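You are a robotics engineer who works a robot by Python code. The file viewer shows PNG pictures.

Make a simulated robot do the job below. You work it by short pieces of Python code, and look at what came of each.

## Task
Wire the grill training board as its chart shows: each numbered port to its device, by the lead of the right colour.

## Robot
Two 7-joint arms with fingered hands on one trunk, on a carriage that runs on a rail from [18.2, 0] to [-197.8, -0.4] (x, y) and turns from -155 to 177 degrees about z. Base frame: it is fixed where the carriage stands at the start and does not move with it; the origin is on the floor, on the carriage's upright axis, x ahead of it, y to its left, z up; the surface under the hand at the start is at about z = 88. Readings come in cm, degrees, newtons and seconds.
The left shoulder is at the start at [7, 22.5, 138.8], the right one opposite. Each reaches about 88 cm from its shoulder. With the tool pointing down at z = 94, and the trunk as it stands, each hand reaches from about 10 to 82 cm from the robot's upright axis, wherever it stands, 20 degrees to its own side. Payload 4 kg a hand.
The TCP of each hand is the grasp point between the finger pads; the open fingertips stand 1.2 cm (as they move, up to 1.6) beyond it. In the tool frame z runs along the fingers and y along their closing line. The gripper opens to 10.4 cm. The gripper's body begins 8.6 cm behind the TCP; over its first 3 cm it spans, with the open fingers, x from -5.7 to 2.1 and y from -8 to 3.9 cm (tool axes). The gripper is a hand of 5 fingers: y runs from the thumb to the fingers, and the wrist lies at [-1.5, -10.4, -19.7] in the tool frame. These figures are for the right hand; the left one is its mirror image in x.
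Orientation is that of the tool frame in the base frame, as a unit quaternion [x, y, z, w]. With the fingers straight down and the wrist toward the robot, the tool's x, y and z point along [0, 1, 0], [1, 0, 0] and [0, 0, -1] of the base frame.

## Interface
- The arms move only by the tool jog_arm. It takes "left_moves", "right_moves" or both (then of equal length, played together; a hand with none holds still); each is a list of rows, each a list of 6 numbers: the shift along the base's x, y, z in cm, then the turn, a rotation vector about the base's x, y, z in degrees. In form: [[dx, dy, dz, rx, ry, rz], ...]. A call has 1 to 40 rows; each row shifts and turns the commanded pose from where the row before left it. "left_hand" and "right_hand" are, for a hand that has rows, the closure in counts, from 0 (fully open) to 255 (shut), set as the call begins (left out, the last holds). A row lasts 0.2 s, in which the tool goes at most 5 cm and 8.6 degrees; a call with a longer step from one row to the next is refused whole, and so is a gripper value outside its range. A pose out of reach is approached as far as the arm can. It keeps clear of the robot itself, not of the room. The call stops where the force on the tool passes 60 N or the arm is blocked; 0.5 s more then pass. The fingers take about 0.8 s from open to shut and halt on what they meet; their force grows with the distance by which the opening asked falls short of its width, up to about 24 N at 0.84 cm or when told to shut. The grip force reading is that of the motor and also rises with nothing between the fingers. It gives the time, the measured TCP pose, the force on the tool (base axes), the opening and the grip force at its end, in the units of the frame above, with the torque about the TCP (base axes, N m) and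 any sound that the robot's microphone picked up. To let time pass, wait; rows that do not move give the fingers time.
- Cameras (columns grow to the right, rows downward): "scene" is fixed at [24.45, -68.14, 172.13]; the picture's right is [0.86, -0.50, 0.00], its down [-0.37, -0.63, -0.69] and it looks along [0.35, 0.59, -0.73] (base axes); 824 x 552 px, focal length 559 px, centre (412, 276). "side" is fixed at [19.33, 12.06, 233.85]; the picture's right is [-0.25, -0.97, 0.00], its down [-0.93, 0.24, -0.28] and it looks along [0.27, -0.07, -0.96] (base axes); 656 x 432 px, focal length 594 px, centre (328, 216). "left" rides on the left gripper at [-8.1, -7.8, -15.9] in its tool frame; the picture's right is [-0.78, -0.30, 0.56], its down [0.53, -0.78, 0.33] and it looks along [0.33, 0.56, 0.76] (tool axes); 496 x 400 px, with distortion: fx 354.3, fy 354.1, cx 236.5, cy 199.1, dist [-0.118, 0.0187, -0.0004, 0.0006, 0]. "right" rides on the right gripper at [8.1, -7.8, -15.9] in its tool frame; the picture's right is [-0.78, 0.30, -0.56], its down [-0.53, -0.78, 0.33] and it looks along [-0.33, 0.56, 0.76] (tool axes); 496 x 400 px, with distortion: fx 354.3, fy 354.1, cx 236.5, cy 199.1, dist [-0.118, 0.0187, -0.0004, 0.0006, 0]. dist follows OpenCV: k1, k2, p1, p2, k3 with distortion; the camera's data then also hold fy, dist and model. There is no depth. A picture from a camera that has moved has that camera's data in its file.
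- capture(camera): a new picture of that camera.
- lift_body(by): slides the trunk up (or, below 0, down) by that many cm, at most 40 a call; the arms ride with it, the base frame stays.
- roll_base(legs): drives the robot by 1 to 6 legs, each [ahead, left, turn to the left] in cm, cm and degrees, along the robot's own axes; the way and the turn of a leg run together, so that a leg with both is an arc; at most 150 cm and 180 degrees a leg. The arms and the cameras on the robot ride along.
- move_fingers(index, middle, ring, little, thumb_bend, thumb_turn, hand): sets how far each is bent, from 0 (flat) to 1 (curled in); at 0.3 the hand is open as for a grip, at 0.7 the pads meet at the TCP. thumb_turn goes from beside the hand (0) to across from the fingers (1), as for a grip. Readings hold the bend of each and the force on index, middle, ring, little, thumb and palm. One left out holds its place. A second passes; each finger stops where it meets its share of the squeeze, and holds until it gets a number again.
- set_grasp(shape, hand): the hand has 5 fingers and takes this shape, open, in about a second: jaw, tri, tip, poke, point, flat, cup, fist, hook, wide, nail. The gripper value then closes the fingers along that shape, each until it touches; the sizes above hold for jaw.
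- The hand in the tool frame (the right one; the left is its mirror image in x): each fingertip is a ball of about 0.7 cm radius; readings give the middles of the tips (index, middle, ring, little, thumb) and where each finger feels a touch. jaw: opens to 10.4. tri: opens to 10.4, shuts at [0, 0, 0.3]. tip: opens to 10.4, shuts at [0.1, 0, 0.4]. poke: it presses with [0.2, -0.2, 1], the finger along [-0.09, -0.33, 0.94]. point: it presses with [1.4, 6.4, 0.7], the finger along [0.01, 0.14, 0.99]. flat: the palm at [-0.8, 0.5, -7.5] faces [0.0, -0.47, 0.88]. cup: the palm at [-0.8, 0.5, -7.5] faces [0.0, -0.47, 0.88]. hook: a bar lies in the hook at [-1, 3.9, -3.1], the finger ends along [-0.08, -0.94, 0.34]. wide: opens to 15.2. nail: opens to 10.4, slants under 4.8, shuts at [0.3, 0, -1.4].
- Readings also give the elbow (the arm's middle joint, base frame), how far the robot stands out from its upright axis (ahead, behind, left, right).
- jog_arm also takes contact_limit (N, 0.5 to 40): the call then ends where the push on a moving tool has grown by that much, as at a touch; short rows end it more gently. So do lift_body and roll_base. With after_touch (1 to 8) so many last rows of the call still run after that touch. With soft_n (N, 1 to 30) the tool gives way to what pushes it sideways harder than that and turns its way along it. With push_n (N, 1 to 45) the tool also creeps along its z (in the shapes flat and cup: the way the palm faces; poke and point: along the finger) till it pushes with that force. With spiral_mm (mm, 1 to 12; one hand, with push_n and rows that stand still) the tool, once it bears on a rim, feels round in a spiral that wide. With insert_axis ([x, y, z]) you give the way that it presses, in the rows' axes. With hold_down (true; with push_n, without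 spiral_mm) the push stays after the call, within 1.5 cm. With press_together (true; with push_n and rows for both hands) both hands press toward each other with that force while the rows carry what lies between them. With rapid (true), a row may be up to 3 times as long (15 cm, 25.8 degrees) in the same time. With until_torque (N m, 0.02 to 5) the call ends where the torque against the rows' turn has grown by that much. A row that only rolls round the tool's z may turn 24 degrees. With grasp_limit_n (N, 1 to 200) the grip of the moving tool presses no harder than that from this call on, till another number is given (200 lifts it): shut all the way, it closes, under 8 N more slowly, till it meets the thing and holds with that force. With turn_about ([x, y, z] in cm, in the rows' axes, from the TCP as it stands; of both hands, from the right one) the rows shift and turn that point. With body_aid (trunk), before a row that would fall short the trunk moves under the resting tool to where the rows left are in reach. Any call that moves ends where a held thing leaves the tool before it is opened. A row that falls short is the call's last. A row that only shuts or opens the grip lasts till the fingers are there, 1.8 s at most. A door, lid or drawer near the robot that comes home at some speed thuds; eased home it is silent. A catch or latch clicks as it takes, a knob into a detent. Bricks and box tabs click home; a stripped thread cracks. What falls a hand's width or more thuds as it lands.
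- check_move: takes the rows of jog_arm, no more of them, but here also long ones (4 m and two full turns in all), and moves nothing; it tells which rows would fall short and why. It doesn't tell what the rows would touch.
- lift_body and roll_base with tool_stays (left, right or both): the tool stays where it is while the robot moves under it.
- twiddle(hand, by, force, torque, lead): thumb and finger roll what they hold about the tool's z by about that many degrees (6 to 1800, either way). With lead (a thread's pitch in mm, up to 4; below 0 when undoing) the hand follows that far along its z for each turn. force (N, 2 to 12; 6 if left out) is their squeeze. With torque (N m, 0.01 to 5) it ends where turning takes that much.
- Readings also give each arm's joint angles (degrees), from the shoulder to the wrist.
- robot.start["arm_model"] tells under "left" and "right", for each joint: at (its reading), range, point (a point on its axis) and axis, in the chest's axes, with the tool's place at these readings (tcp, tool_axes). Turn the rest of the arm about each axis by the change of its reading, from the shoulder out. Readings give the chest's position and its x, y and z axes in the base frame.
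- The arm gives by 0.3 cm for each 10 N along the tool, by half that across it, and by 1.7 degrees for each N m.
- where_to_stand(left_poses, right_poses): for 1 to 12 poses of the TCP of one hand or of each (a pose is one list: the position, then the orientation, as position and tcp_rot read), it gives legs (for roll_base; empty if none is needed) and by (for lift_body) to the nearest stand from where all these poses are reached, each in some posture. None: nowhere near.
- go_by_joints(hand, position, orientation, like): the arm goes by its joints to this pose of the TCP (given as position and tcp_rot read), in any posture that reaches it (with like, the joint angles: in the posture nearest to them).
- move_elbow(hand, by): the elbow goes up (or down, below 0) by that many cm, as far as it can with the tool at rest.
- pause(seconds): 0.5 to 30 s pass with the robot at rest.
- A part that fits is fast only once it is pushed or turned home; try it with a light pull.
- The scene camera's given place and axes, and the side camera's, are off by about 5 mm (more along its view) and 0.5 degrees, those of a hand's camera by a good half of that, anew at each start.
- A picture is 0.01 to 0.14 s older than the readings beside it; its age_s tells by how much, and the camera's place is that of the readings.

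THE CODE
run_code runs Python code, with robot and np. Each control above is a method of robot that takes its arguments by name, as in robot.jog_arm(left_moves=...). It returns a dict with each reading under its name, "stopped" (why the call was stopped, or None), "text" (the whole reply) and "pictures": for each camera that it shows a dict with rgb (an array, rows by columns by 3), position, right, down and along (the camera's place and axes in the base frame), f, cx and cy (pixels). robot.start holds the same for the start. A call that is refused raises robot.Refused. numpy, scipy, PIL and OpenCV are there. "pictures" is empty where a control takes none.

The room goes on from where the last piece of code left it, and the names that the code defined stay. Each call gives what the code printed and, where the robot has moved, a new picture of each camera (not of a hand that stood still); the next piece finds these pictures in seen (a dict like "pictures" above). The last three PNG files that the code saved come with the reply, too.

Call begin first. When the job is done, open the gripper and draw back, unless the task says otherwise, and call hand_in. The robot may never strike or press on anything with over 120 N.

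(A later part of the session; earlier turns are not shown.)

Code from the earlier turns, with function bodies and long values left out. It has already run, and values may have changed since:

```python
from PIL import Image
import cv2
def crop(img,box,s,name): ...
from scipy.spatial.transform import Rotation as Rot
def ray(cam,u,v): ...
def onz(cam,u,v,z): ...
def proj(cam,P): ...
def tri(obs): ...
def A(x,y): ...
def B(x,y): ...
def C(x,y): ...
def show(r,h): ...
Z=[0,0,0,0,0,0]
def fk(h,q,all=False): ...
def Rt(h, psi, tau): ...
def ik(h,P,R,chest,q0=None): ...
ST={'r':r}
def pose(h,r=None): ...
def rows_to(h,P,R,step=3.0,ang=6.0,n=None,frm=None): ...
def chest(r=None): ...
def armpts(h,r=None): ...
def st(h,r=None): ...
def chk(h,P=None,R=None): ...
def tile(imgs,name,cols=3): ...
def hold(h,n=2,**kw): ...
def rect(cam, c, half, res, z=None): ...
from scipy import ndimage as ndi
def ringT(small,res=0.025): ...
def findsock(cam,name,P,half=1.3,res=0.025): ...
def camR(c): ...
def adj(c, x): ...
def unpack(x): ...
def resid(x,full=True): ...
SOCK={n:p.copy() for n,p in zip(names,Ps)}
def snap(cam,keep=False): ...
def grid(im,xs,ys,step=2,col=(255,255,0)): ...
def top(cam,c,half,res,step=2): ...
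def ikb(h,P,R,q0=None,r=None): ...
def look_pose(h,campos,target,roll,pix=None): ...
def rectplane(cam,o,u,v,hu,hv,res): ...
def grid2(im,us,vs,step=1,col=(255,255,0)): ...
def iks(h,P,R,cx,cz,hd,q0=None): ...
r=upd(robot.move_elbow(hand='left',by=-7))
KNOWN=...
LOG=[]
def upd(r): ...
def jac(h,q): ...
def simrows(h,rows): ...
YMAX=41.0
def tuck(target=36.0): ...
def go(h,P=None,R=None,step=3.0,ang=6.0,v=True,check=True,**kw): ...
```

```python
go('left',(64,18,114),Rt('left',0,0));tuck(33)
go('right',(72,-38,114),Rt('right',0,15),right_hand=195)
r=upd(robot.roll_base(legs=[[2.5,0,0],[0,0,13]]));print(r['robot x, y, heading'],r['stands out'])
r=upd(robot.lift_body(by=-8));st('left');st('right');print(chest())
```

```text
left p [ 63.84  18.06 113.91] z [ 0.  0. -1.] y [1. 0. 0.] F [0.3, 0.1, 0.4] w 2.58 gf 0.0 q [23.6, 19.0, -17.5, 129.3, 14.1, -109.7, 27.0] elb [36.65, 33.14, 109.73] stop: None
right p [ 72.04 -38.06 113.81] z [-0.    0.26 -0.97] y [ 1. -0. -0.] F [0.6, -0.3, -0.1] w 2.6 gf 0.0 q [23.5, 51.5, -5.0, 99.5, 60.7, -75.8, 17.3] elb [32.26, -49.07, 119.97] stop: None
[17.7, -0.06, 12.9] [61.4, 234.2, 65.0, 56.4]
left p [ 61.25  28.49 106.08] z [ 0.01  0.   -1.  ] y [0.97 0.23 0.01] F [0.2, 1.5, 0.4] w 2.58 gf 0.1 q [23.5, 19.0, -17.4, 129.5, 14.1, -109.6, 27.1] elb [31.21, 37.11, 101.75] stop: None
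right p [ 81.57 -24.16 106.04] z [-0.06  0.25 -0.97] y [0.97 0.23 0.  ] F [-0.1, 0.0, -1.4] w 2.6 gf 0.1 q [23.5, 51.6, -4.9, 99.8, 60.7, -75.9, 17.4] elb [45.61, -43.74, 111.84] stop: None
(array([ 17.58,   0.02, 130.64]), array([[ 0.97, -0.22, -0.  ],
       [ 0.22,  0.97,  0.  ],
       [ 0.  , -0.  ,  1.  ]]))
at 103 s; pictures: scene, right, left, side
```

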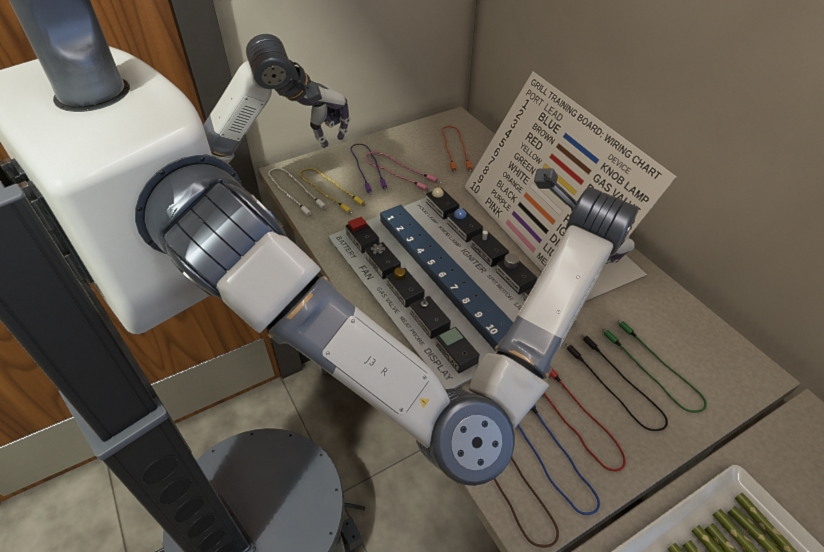

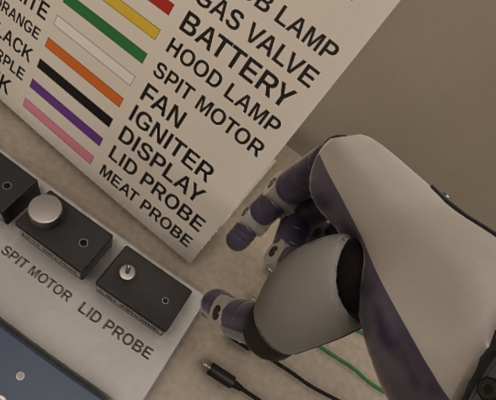

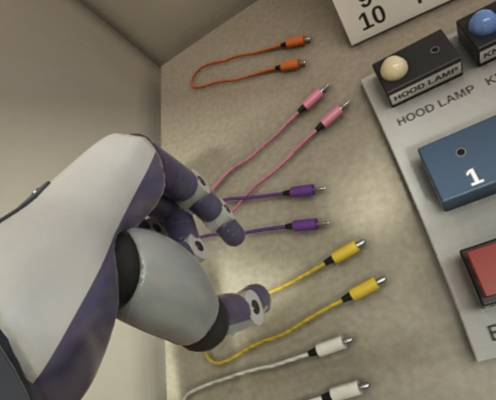

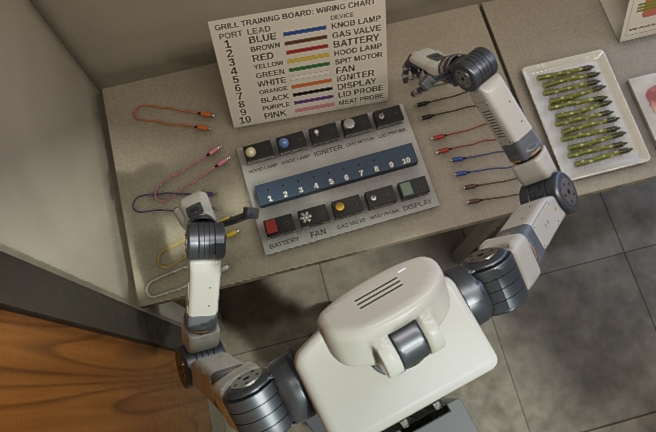

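```python
def sockcheck(c,ns=None):
    out=[]
    for n,P in SOCK.items():
        if ns and n not in ns: continue
        f=findsock(c,n,P,half=1.0)
        el=(c['position']-P)[2]/np.linalg.norm(c['position']-P)
        if f and f[1]>0.7 and el>0.25: out.append((n,np.round(f[2]-P,2)[:2].tolist()))
    return out
print(sockcheck(snap('right')),sockcheck(snap('left')))
BL,BR=2.6,0.6
def circ(c,a,r,n=24):
    u=np.cross(a,[0.3,0.5,0.81]);u/=np.linalg.norm(u);v=np.cross(a,u);t=np.linspace(0,2*np.pi,n,endpoint=False)
    return c+r*(np.outer(np.cos(t),u)+np.outer(np.sin(t),v))
def plugpolys(cam,c,a,small=False):
    pl,pr=(1.4,0.175) if small else (0.95,0.275)
    parts=[np.r_[circ(c-a*BL/2,a,BR),circ(c+a*BL/2,a,BR)],
           np.r_[circ(c+a*BL/2,a,pr),circ(c+a*(BL/2+pl-pr),a,pr),circ(c+a*(BL/2+pl-0.3*pr),a,pr*0.7),[c+a*(BL/2+pl)]],
           np.r_[circ(c-a*BL/2,a,0.38),circ(c-a*(BL/2+1.0),a,0.24)]]
    return [cv2.convexHull(proj(cam,p).astype(np.float32))[:,0] for p in parts]
def zoom(cam,P,half=45,s=6,plugs=(),marks=(),gain=1.0):
    u,v=np.round(proj(cam,P)).astype(int);x0,y0=u-half,v-half
    M=np.array([[s,0,-x0*s+(s-1)/2],[0,s,-y0*s+(s-1)/2]],float)
    im=cv2.warpAffine(cam['rgb'],M,(2*half*s,2*half*s),flags=cv2.INTER_CUBIC)
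    im=np.clip(im*gain,0,255).astype(np.uint8)
    T=lambda uv:(np.atleast_2d(uv)@M[:,:2].T+M[:,2])
    for pg in plugs:
        for poly in plugpolys(cam,*pg): cv2.polylines(im,[np.round(T(poly)).astype(np.int32)],True,(0,255,255),1)
    for m in marks: cv2.drawMarker(im,tuple(int(round(x)) for x in T(proj(cam,m))[0]),(255,0,255),0,9,1)
    return im
def samp(img,uv):
    return np.stack([ndi.map_coordinates(img[...,k],[uv[:,1],uv[:,0]],order=1,mode='nearest') for k in range(3)],1)
def edgepts(cam,c,a,ts,r):
    w=c-cam['position'];n=np.cross(a,w);n/=np.linalg.norm(n)
    return [proj(cam,c+np.outer(ts,a)+s*r*n) for s in(1,-1)]
def fit_table(cam,c0,ang0,span=0.8,dang=15):
    # ang: heading of the pin in degrees
    img=cam['rgb'].astype(np.float32);img=img/(img.sum(2,keepdims=True)+60)*300,np.log(img+12)*25
    img=ndi.gaussian_filter(img[0]+img[1],(0.5,0.5,0))
    def score(x):
        c=np.array([x[0],x[1],c0[2]]);a=np.array([np.cos(np.radians(x[2])),np.sin(np.radians(x[2])),0])
        ts=np.linspace(-1.1,1.1,12);w=c-cam['position'];n=np.cross(a,w);n/=np.linalg.norm(n);w/=np.linalg.norm(w)
        e=np.cross(n,a);e*=-np.sign(e@w)
        sc=0
        for s_ in(1,-1):
            L=c+np.outer(ts,a)
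            d=samp(img,proj(cam,L+s_*(BR-0.07)*n))-samp(img,proj(cam,L+s_*(BR+0.07)*n));sc+=np.sqrt(np.linalg.norm(d,axis=1)).sum()
            # ends
            side=np.sign(-s_*(a@w))  # +: cap seen
            ph=np.radians([-55,-45,-35,35,45,55]);rim=BR*(np.outer(np.sin(ph),n)+np.outer(np.cos(ph),e)*(-side))
            d=samp(img,proj(cam,c+s_*(BL/2-0.07)*a+rim))-samp(img,proj(cam,c+s_*(BL/2+0.07)*a+rim));sc+=np.sqrt(np.linalg.norm(d,axis=1)).sum()
            L=c-np.outer(np.linspace(1.8,2.9,5),a);rr=np.array([.31,.27,.2,.18,.18])[:,None]
            d=samp(img,proj(cam,L+s_*(rr-0.07)*n))-samp(img,proj(cam,L+s_*(rr+0.07)*n));sc+=0.7*np.sqrt(np.linalg.norm(d,axis=1)).sum()
        return -sc
    from scipy.optimize import minimize
    rng=np.random.default_rng(0);cand=[np.array([c0[0],c0[1],ang0])+rng.uniform(-1,1,3)*[span,span,dang] for _ in range(500)]+[np.array([c0[0],c0[1],ang0])]
    cand.sort(key=score);best=None
    for x in cand[:4]:
        s_=minimize(score,x,method='Nelder-Mead',options=dict(initial_simplex=x+np.r_[np.zeros((1,3)),np.diag([.1,.1,3])],xatol=.005,fatol=.01))
        if best is None or s_.fun<best.fun: best=s_
    x=best.x;return np.array([x[0],x[1],c0[2]]),x[2],-best.fun
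def adir(ang): return np.array([np.cos(np.radians(ang)),np.sin(np.radians(ang)),0])
go('right',(87,-35,104),Rt('right',0,30))
go('right',(88.4,-34,93),Rt('right',0,40));hold('right')
c=snap('right');ims=[]
for c0 in [(88.4,-32.15,88.6),(92.4,-32.05,88.6),(84.1,-31.2,88.6)]:
    pc,an,sc_=fit_table(c,np.array(c0),90,0.4,8);print(pc,an,sc_);ims.append(zoom(c,pc,45,5,[(pc,adir(an))]))
tile(ims,'a.png')
```

```text
[('spit', [-0.03, -0.02]), ('lid', [-0.03, -0.03])] [('p1', [0.04, 0.04]), ('hood', [0.05, 0.05])]
right p [ 87.   -35.16 103.95] z [-0.    0.5  -0.87] y [ 1. -0. -0.] F [-0.4, 0.2, -0.3] w 2.6 gf 0.1 q [24.2, 50.9, 4.5, 74.9, 71.7, -69.3, 7.4] elb [45.64, -43.87, 111.91] stop: None
right p [ 88.29 -33.93  92.77] z [ 0.    0.64 -0.77] y [1. 0. 0.] F [-0.4, 0.2, 0.2] w 2.6 gf 0.1 q [25.9, 40.8, 5.9, 54.4, 78.8, -62.5, -11.5] elb [47.32, -39.09, 108.65] stop: None
[ 88.43 -32.11  88.6 ] 92.31348112122743 245.1409454345703
[ 92.42 -32.01  88.6 ] 91.90340485172777 223.64703369140625
[ 84.12 -31.17  88.6 ] 91.75856807619829 368.26300048828125
at 106 s; pictures: scene, right, side, a.png
```

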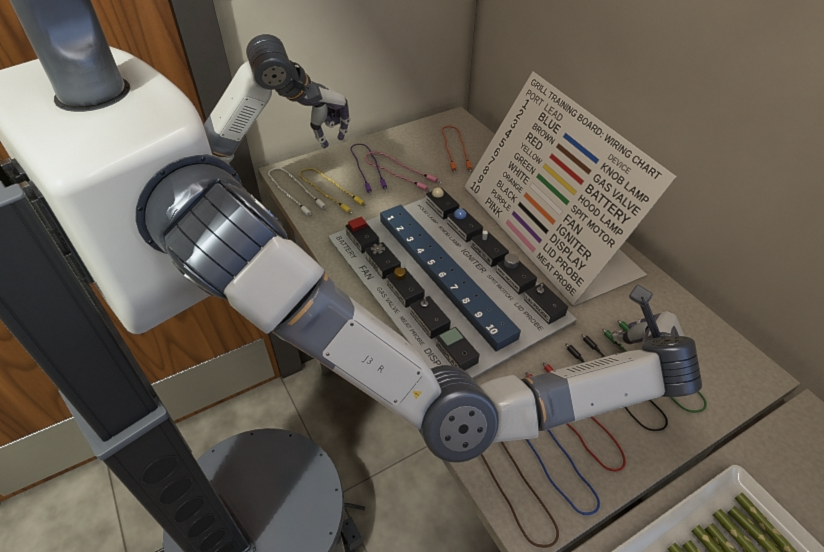

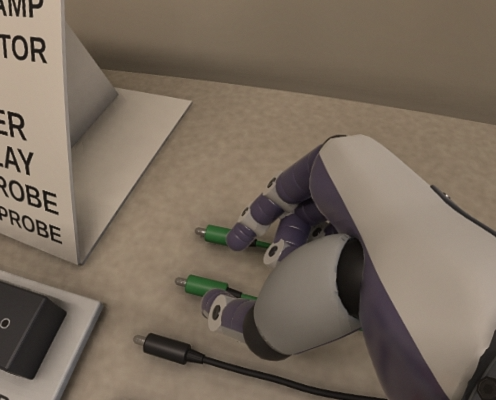

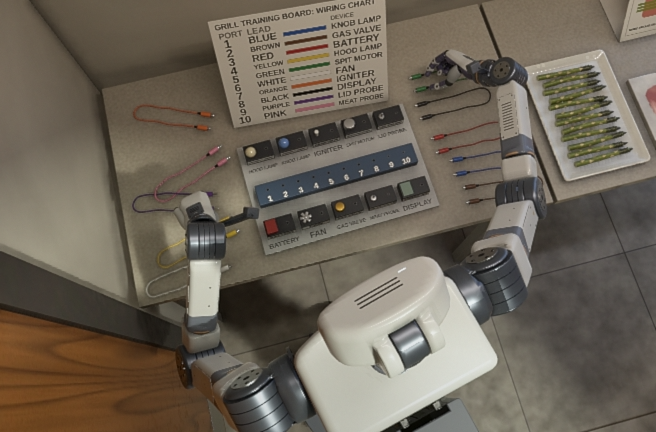

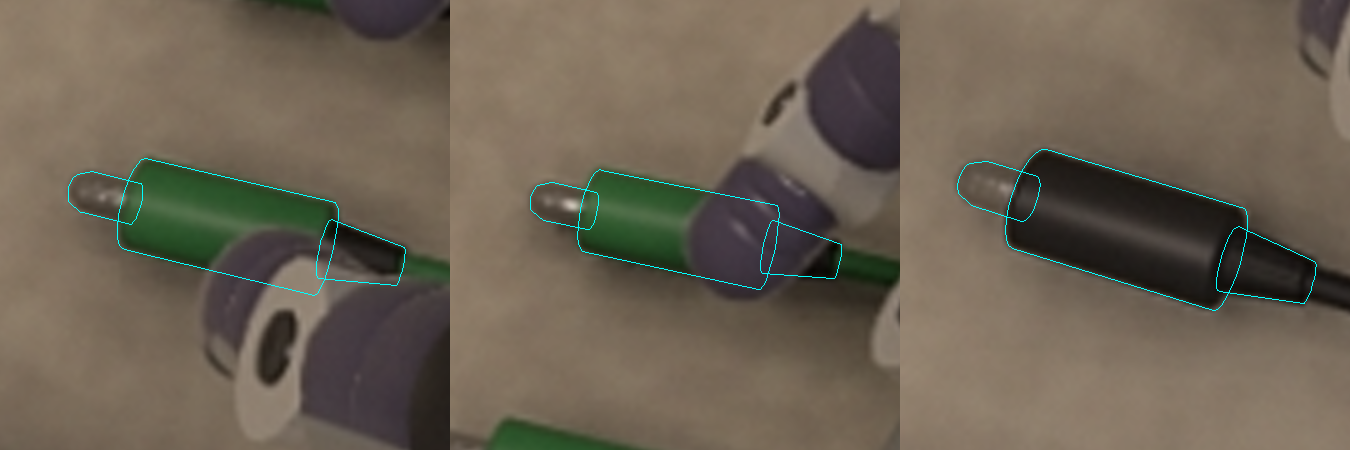

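```python
def G(h): return np.array([0.1 if h=='right' else -0.1,0,0.35])
def psi_of(h,ang): return ((ang-90 if h=='right' else -(ang+90))+180)%360-180
def fine(h,P,R,tol=0.05,n=3):
    for k in range(n):
        p,Rn=pose(h)
        if np.linalg.norm(p-P)<tol and np.degrees(Rot.from_matrix(R@Rn.T).magnitude())<0.4: break
        upd(robot.jog_arm(**{h+'_moves':rows_to(h,P,R,1.0,3)+[Z]}))
def touchinfo(r,h): return {k:v for k,v in r.items() if k.startswith(h) and ('touch' in k or 'finger forces' in k or 'mean' in k)}
h='right';pc=np.array([88.43,-32.11,88.6]);an=92.0
R=Rt(h,psi_of(h,an),40);P=pc-R@G(h)
go(h,P+[0,0,2],R,right_hand=200);fine(h,P+[0,0,0.6],R);st(h)
r=upd(robot.jog_arm(right_moves=[[0,0,-0.1,0,0,0]]*9,contact_limit=2));st(h);print(touchinfo(r,h))
p,Rn=pose(h);print([p+Rn@np.array(t) for t in r['right_fingertips']])
c=snap('right');tile([zoom(c,pc,60,5,[(pc,adir(an))])],'a.png')
```

```text
right p [ 88.82 -32.29  90.84] z [-0.02  0.64 -0.76] y [1.   0.03 0.  ] F [-0.7, 0.4, 0.0] w 2.32 gf 0.1 q [27.6, 38.6, 4.9, 50.5, 79.0, -61.9, -15.6] elb [48.1, -38.21, 108.25] stop: None
right p [ 88.49 -32.38  89.27] z [-0.02  0.64 -0.77] y [1.   0.04 0.  ] F [0.4, 0.6, -0.9] w 2.16 gf 0.1 q [27.8, 37.9, 5.0, 48.2, 79.3, -61.4, -18.1] elb [48.06, -37.76, 108.25] stop: None
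  >> stopped in row 5 (right hand): the force on the tool changed by as much as was asked; the commanded pose now lies on the row's line, as far along as the tool got
right p [ 88.37 -32.47  89.17] z [-0.02  0.64 -0.77] y [1.   0.04 0.  ] F [-0.1, -0.3, -0.2] w 2.15 gf 0.1 q [27.9, 37.8, 5.0, 47.8, 79.3, -61.3, -18.5] elb [47.84, -37.43, 108.07] stop: stopped in row 5 (right hand): the force on the tool changed by as much as was asked; the commanded pose now lies on the row's line, as far along as the tool got
{'right_finger forces': [0.3, 0.1, 0.0, 0.0, 0.1, 0.0]}
[array([ 90.18, -32.17,  88.78]), array([ 88.12, -36.16,  92.29]), array([ 87.72, -38.01,  91.8 ]), array([ 87.88, -39.28,  91.52]), array([ 86.54, -32.34,  88.97])]
at 110 s; pictures: scene, right, side, a.png
```

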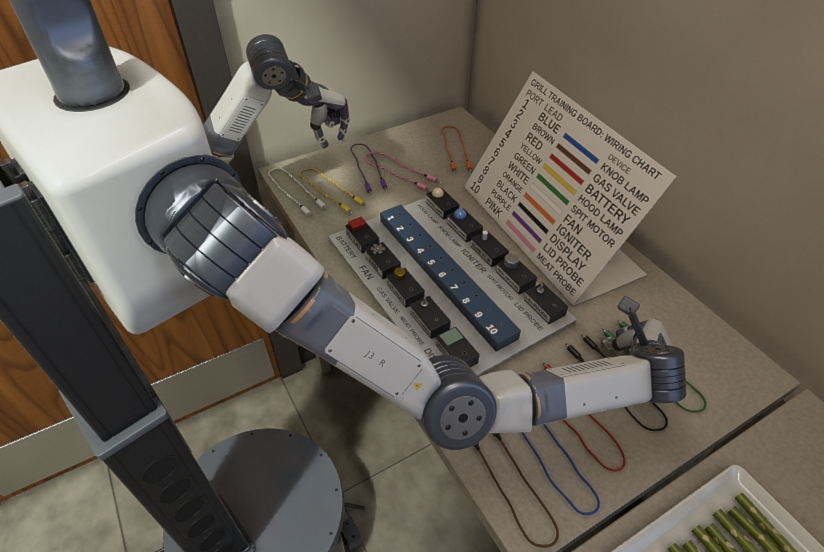

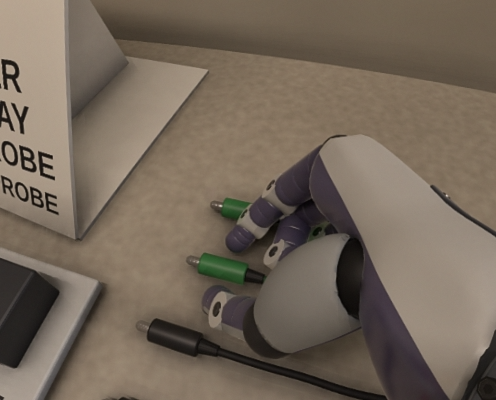

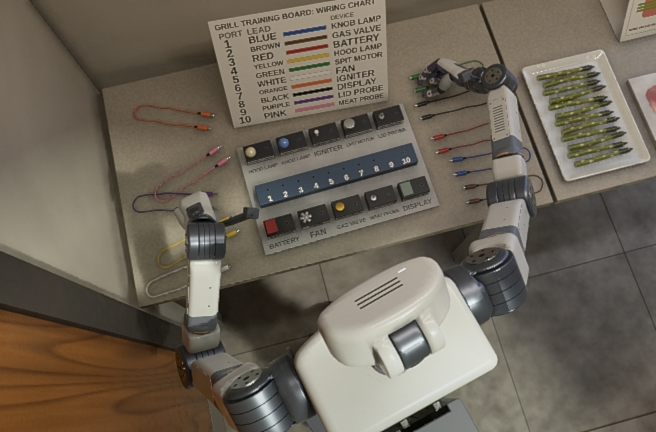

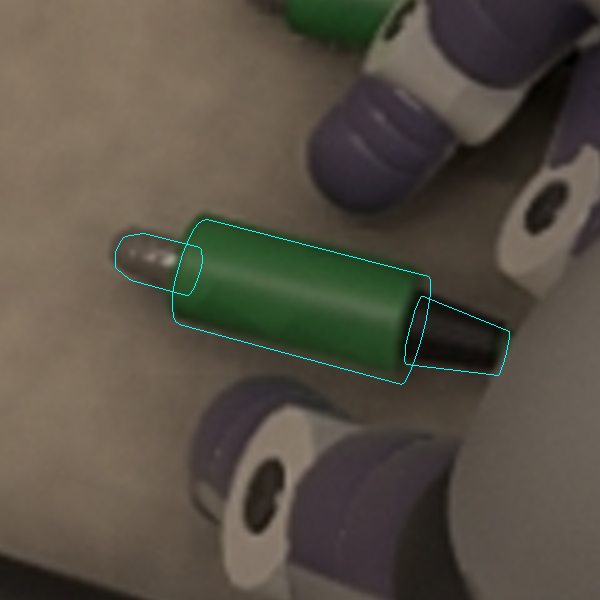

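```python
for k in range(4):
    r=upd(robot.jog_arm(right_moves=[[0,0,-0.08,0,0,0],Z,Z,Z,Z]));p,Rn=pose(h)
    print(p,touchinfo(r,h),[(p+Rn@np.array(r['right_fingertips'][i])) for i in(0,4)])
    if r['right_mean force'][2]>2: break
print(r['text'])
```

```text
[ 88.57 -32.46  89.13] {'right_mean force': [0.4, -0.12, 2.16], 'right_finger forces': [0.4, 0.0, 0.0, 0.0, 2.0, 0.0], 'right_touch': [[-0.53, 1.82, 1.11], None, None, None, [-0.47, -1.96, 1.18]]} [array([ 90.38, -32.16,  88.74]), array([ 86.68, -32.23,  89.02])]
clock: 111.4
left_position: [61.17, 28.61, 105.92]
left_tcp_rot: [0.62, 0.784, 0.002, 0.002]
left_contact_force: [-0.2, -0.1, -0.3]
left_mean force: [-0.1, 0.09, 0.01]
left_moment: [0.0, -0.01, -0.03]
left_grip_width: 2.58
left_grip_force: 0.0
left_shape: tip
left_bend: [0.59, 0.93, 0.95, 0.96, 0.59, 1.0]
left_finger forces: [0.0, 0.1, 0.0, 0.1, 0.0, 0.0]
left_fingertips: [[0.06, 1.94, 0.4], [0.89, -0.3, -4.75], [2.55, -0.7, -5.47], [3.58, -0.86, -6.11], [0.05, -2.09, 0.26]]
left_joint angles: [23.5, 19.0, -17.5, 129.5, 14.1, -109.5, 27.1]
left_elbow: [31.21, 37.11, 101.75]
right_position: [88.57, -32.46, 89.13]
right_tcp_rot: [0.652, 0.677, 0.237, -0.245]
right_contact_force: [1.0, -1.3, 2.6]
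right_mean force: [0.4, -0.12, 2.16]
right_moment: [-0.02, 0.04, 0.0]
right_grip_width: 2.02
right_grip_force: 0.0
right_shape: tip
right_bend: [0.61, 0.93, 0.95, 0.96, 0.62, 1.0]
right_finger forces: [0.4, 0.0, 0.0, 0.0, 2.0, 0.0]
right_fingertips: [[-0.07, 1.82, 0.45], [-0.82, -0.38, -4.75], [-2.54, -0.85, -5.55], [-3.7, -0.74, -6.15], [0.16, -1.88, 0.27]]
right_touch: [[-0.53, 1.82, 1.11], -, -, -, [-0.47, -1.96, 1.18]]
right_joint angles: [28.0, 37.8, 5.0, 47.6, 79.3, -61.3, -18.6]
right_elbow: [47.84, -37.43, 108.07]
right joints allow a turn about the tool's z of: [100.0, -20.0]
trunk travel left (down, up): [-80.2, 13.8]
robot x, y, heading: [17.7, -0.06, 12.9]
stands out: [65.9, 234.2, 65.1, 65.4]
chest position: [17.58, 0.01, 130.7]
chest axes: [[0.9745, 0.2242, 0.0003], [-0.2242, 0.9745, 0.0], [-0.0003, 0.0, 1.0]]
at 111 s; pictures: scene, side
```

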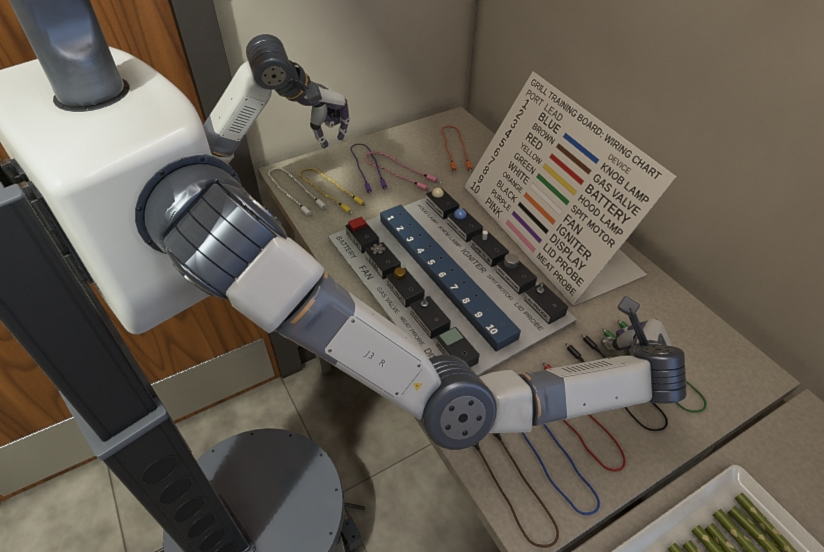

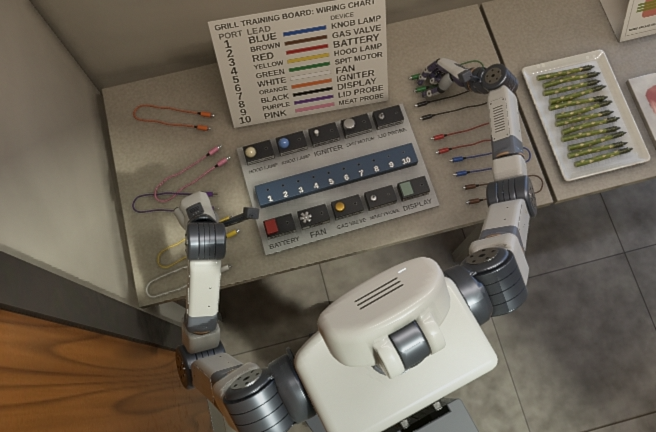

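```python
r=upd(robot.jog_arm(right_moves=[Z]*6,right_hand=255,grasp_limit_n=12));st(h);print(touchinfo(r,h),r['right_fingertips'])
p,Rn=pose(h);gc=Rn.T@(pc-p);ga=Rn.T@adir(an);print('plug in tool',gc,ga)
c1=snap('right')
r=upd(robot.jog_arm(right_moves=[[0,0,0.5,0,0,0]]*6+[Z]*2));st(h);print(touchinfo(r,h),r['right_fingertips'])
c2=snap('right');p,Rn=pose(h)
tile([zoom(c1,pc,60,5,[(pc,adir(an))]),zoom(c2,p+Rn@gc,60,5,[(p+Rn@gc,Rn@ga)])],'a.png')
```

```text
right p [ 88.33 -32.5   89.08] z [-0.02  0.64 -0.77] y [1.   0.04 0.  ] F [-0.3, 0.3, 1.8] w 0.51 gf 6.2 q [27.9, 37.8, 5.0, 47.7, 79.3, -61.3, -18.6] elb [47.84, -37.43, 108.07] stop: None
{'right_mean force': [-0.13, -0.14, 2.51], 'right_finger forces': [7.2, 0.0, 0.0, 0.1, 8.0, 0.0], 'right_touch': [[-0.05, 0.36, 0.48], None, None, None, [-0.04, -0.67, 0.51]]} [[0.08, 0.87, 0.46], [-0.84, -0.35, -5.49], [-2.49, -0.67, -6.1], [-3.65, -0.75, -6.75], [0.09, -1.18, 0.38]]
plug in tool [-0.01  0.11  0.62] [0.77 0.   0.64]
right p [ 88.28 -32.45  92.11] z [-0.02  0.64 -0.77] y [1.   0.04 0.  ] F [0.1, 0.7, -0.6] w 0.53 gf 5.3 q [26.5, 39.6, 5.3, 53.7, 78.6, -63.0, -13.0] elb [47.53, -38.59, 107.84] stop: None
{'right_mean force': [0.38, -0.03, -0.15], 'right_finger forces': [5.5, 0.1, 0.0, 0.0, 5.6, 0.0], 'right_touch': [[0.02, 0.42, 0.44], None, None, None, [0.07, -0.7, 0.54]]} [[0.08, 0.87, 0.46], [-0.72, -0.32, -5.8], [-2.49, -0.54, -6.51], [-3.72, -0.56, -7.02], [0.09, -1.18, 0.38]]
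at 115 s; pictures: scene, right, side, a.png
```

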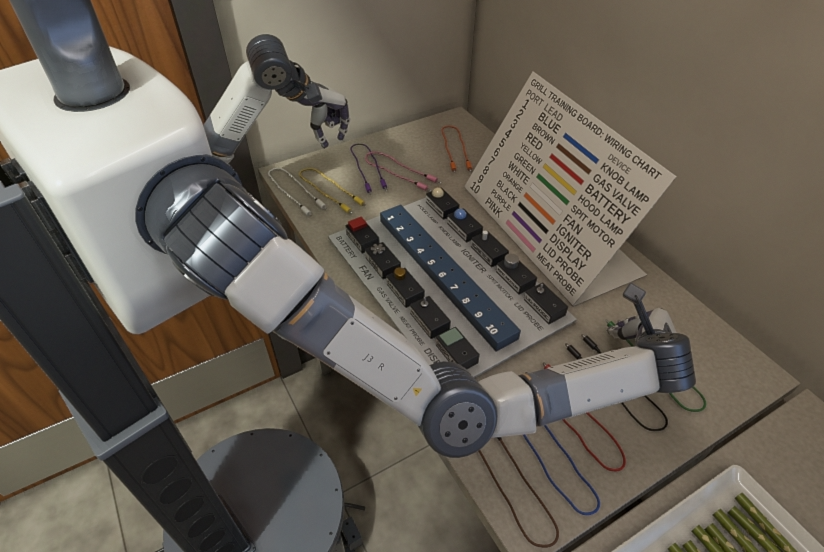

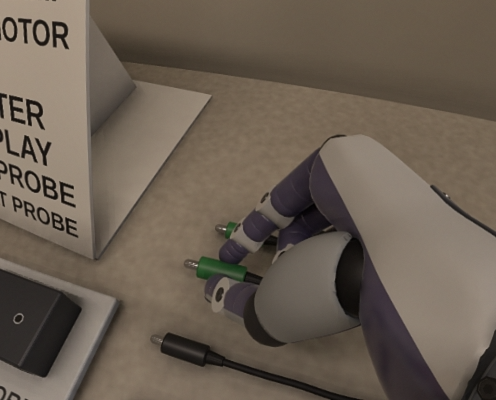

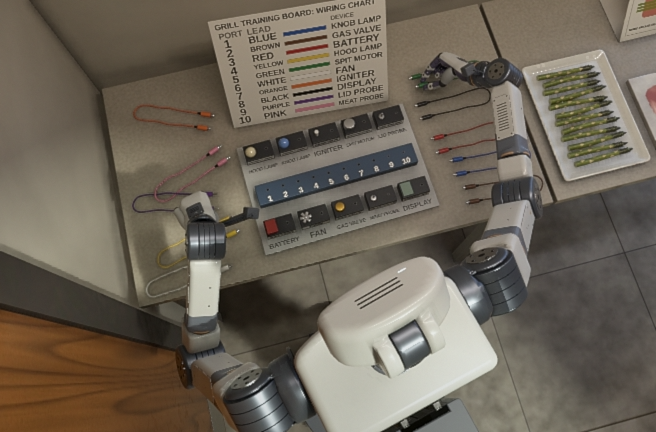

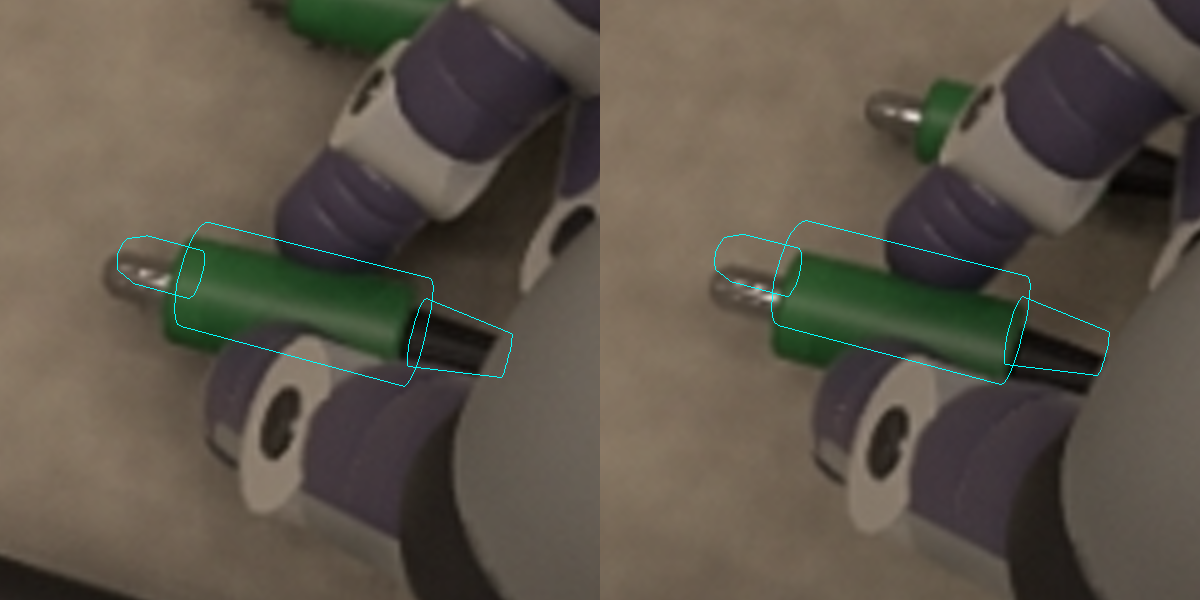

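```python
r=upd(robot.jog_arm(right_moves=[[0,0,-0.5,0,0,0]]*4+[Z]*2))
ims=[]
for k in range(3):
    r=upd(robot.jog_arm(right_moves=[Z]*6,right_hand=255,grasp_limit_n=200));print(r['right_grip_width'],r['right_grip_force'],touchinfo(r,h),r['right_fingertips'][0],r['right_fingertips'][4],r['right_bend'])
    c2=snap('right');p,Rn=pose(h);ims.append(zoom(c2,p+Rn@gc,50,4,[(p+Rn@gc,Rn@ga)]))
tile(ims,'a.png')
```

```text
0.42 10.9 {'right_mean force': [-0.04, -0.07, -0.15], 'right_finger forces': [9.4, 0.0, 0.0, 0.0, 9.3, 0.0], 'right_touch': [[0.16, 0.37, 0.53], None, None, None, [-0.04, -0.69, 0.51]]} [0.17, 0.75, 0.34] [0.09, -1.18, 0.38] [0.67, 1.0, 1.0, 1.0, 0.67, 1.0]
0.42 10.6 {'right_mean force': [-0.16, 0.1, -0.25], 'right_finger forces': [9.3, 0.1, 0.1, 0.0, 9.3, 0.0], 'right_touch': [[0.05, 0.46, 0.47], None, None, None, [-0.05, -0.7, 0.55]]} [0.17, 0.75, 0.34] [0.09, -1.18, 0.38] [0.67, 1.0, 1.0, 1.0, 0.67, 1.0]
0.42 10.2 {'right_mean force': [-0.13, 0.02, -0.15], 'right_finger forces': [9.3, 0.1, 0.0, 0.1, 9.3, 0.0], 'right_touch': [[0.05, 0.37, 0.49], None, None, None, [0.02, -0.76, 0.49]]} [0.17, 0.75, 0.34] [0.09, -1.18, 0.38] [0.67, 1.0, 1.0, 1.0, 0.67, 1.0]
at 120 s; pictures: scene, right, side, a.png
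```

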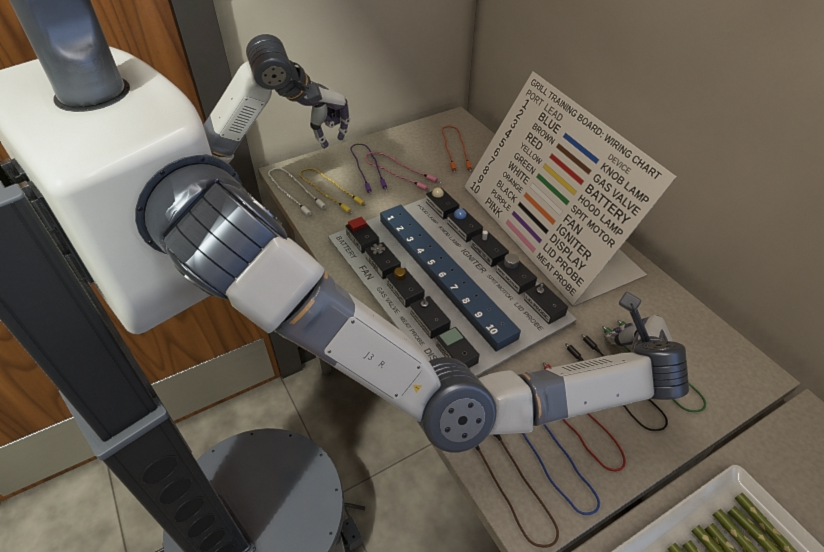

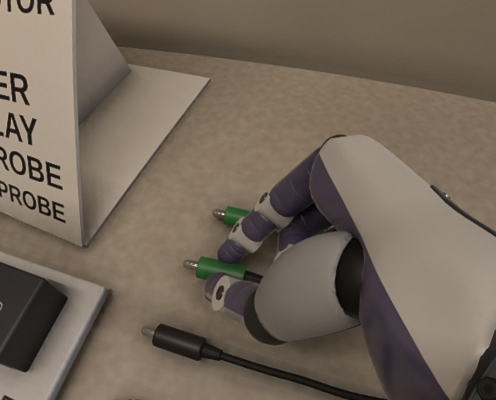

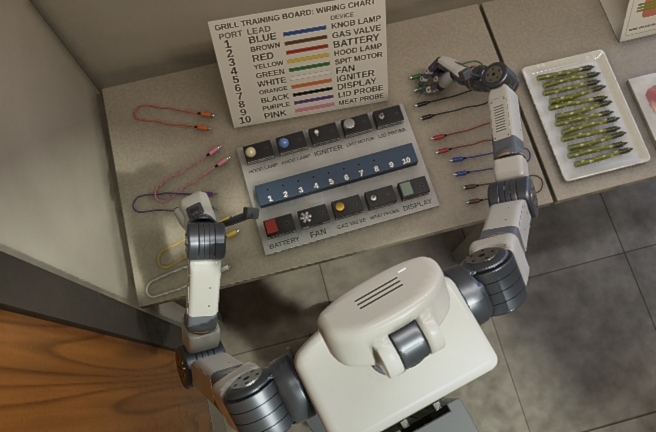

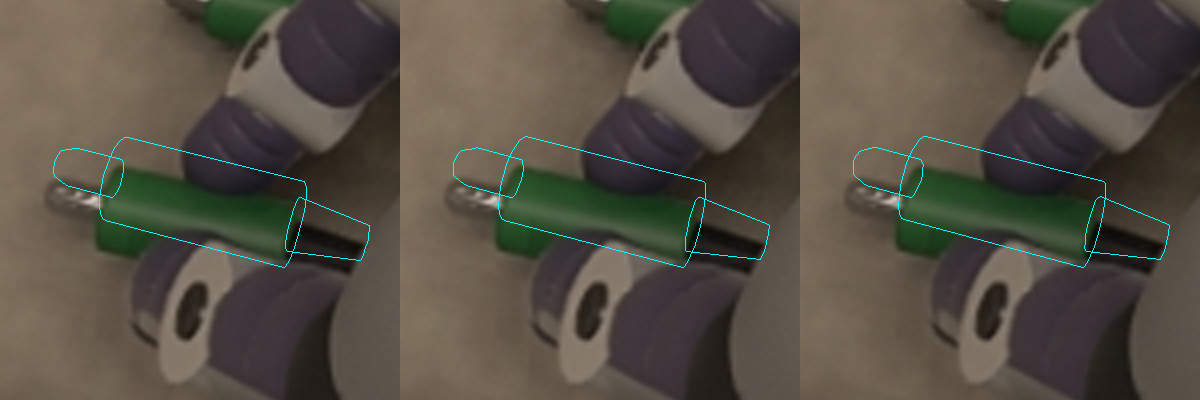

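```python
go(h,(86,-33,97),None,step=2)
go(h,(82,-27,101),Rt(h,30,-5),step=2)
go(h,(81.3,-16,99),Rt(h,60,-50),step=2);hold(h)
r=ST['r'];print(touchinfo(r,h))
p,Rn=pose(h);cs=[snap(n) for n in['right','scene','side']]
tile([zoom(cs[0],p+Rn@gc,60,4,[(p+Rn@gc,Rn@ga)]),zoom(cs[1],p+Rn@gc,80,3),zoom(cs[2],p+Rn@gc,80,3)],'a.png')
```

```text
right p [ 85.91 -33.13  96.91] z [-0.02  0.64 -0.77] y [ 1.    0.03 -0.  ] F [0.5, -0.4, -1.0] w 0.52 gf 10.3 q [19.7, 43.6, 8.8, 67.2, 79.0, -66.0, -3.6] elb [44.56, -41.35, 108.15] stop: None
right p [ 82.17 -26.91 100.95] z [ 0.05 -0.08 -1.  ] y [0.87 0.5  0.  ] F [-0.1, -0.3, 0.1] w 0.42 gf 10.5 q [21.1, 52.0, -9.5, 98.6, 54.0, -71.2, -5.5] elb [44.93, -43.92, 111.58] stop: None
  >> heard: thud
  >> stopped in row 9 (right hand): the held thing left the tool; the commanded pose is now the measured one
STOPPED stopped in row 9 (right hand): the held thing left the tool; the commanded pose is now the measured one
right p [ 81.43 -18.3   99.42] z [ 0.55 -0.36 -0.75] y [0.59 0.81 0.04] F [0.2, 0.2, 1.0] w 0.0 gf 13.1 q [16.5, 47.8, -24.5, 114.4, 19.2, -58.7, -13.7] elb [42.96, -42.54, 108.58] stop: stopped in row 9 (right hand): the held thing left the tool; the commanded pose is now the measured one
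{'right_mean force': [-0.09, 0.46, -0.07], 'right_finger forces': [0.0, 0.0, 0.1, 0.0, 0.0, 0.0]}
at 130 s; pictures: scene, right, side, a.png
```

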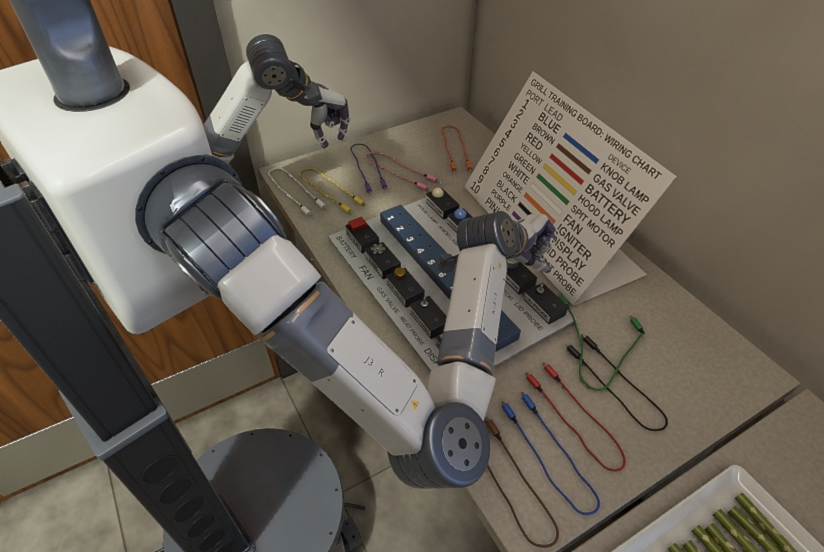

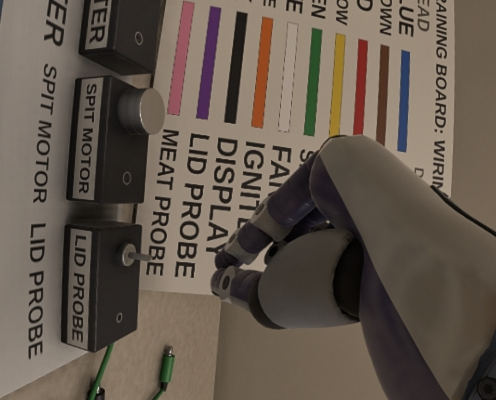

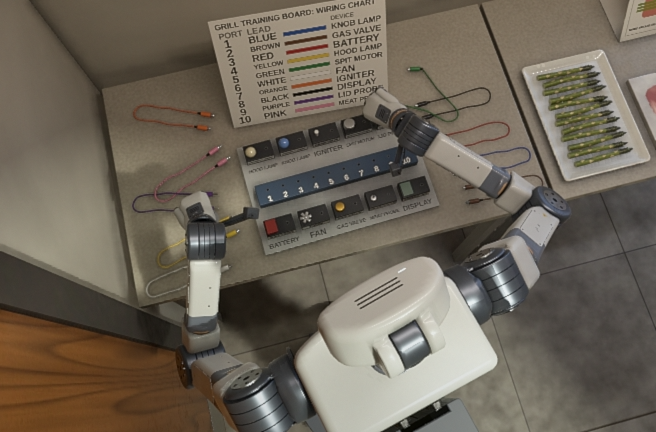

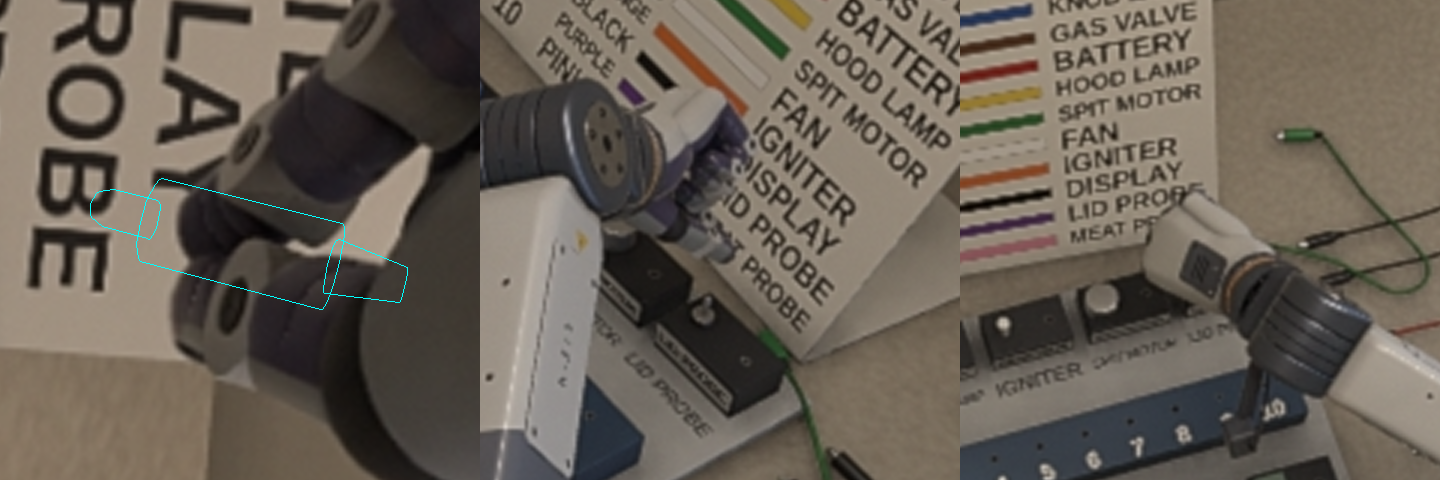

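```python
go(h,(82,-26,104),Rt(h,30,-5),right_hand=200)
go(h,(88,-34,102),Rt(h,0,30));hold(h)
c=snap('right');c2=snap('side');c3=snap('scene')
Image.fromarray(top(c,(87,-29,88.6),(11,13),0.03)).save('a.png')
tile([top(c2,(86,-32,88.6),(13,17),0.05),top(c3,(86,-32,88.6),(13,17),0.05)],'b.png')
```

```text
right p [ 81.93 -26.02 104.16] z [ 0.05 -0.08 -1.  ] y [0.86 0.51 0.  ] F [-0.2, -0.2, 0.3] w 2.15 gf 0.0 q [25.0, 52.1, -9.9, 100.8, 54.3, -76.1, -3.5] elb [46.01, -43.84, 112.4] stop: None
right p [ 88.03 -33.89 101.79] z [-0.01  0.51 -0.86] y [ 1.    0.01 -0.01] F [-0.4, -0.1, -0.7] w 2.15 gf 0.1 q [26.3, 46.7, 4.7, 71.9, 68.3, -69.5, 5.2] elb [46.79, -41.75, 110.79] stop: None
at 136 s; pictures: scene, right, side, a.png, b.png
```

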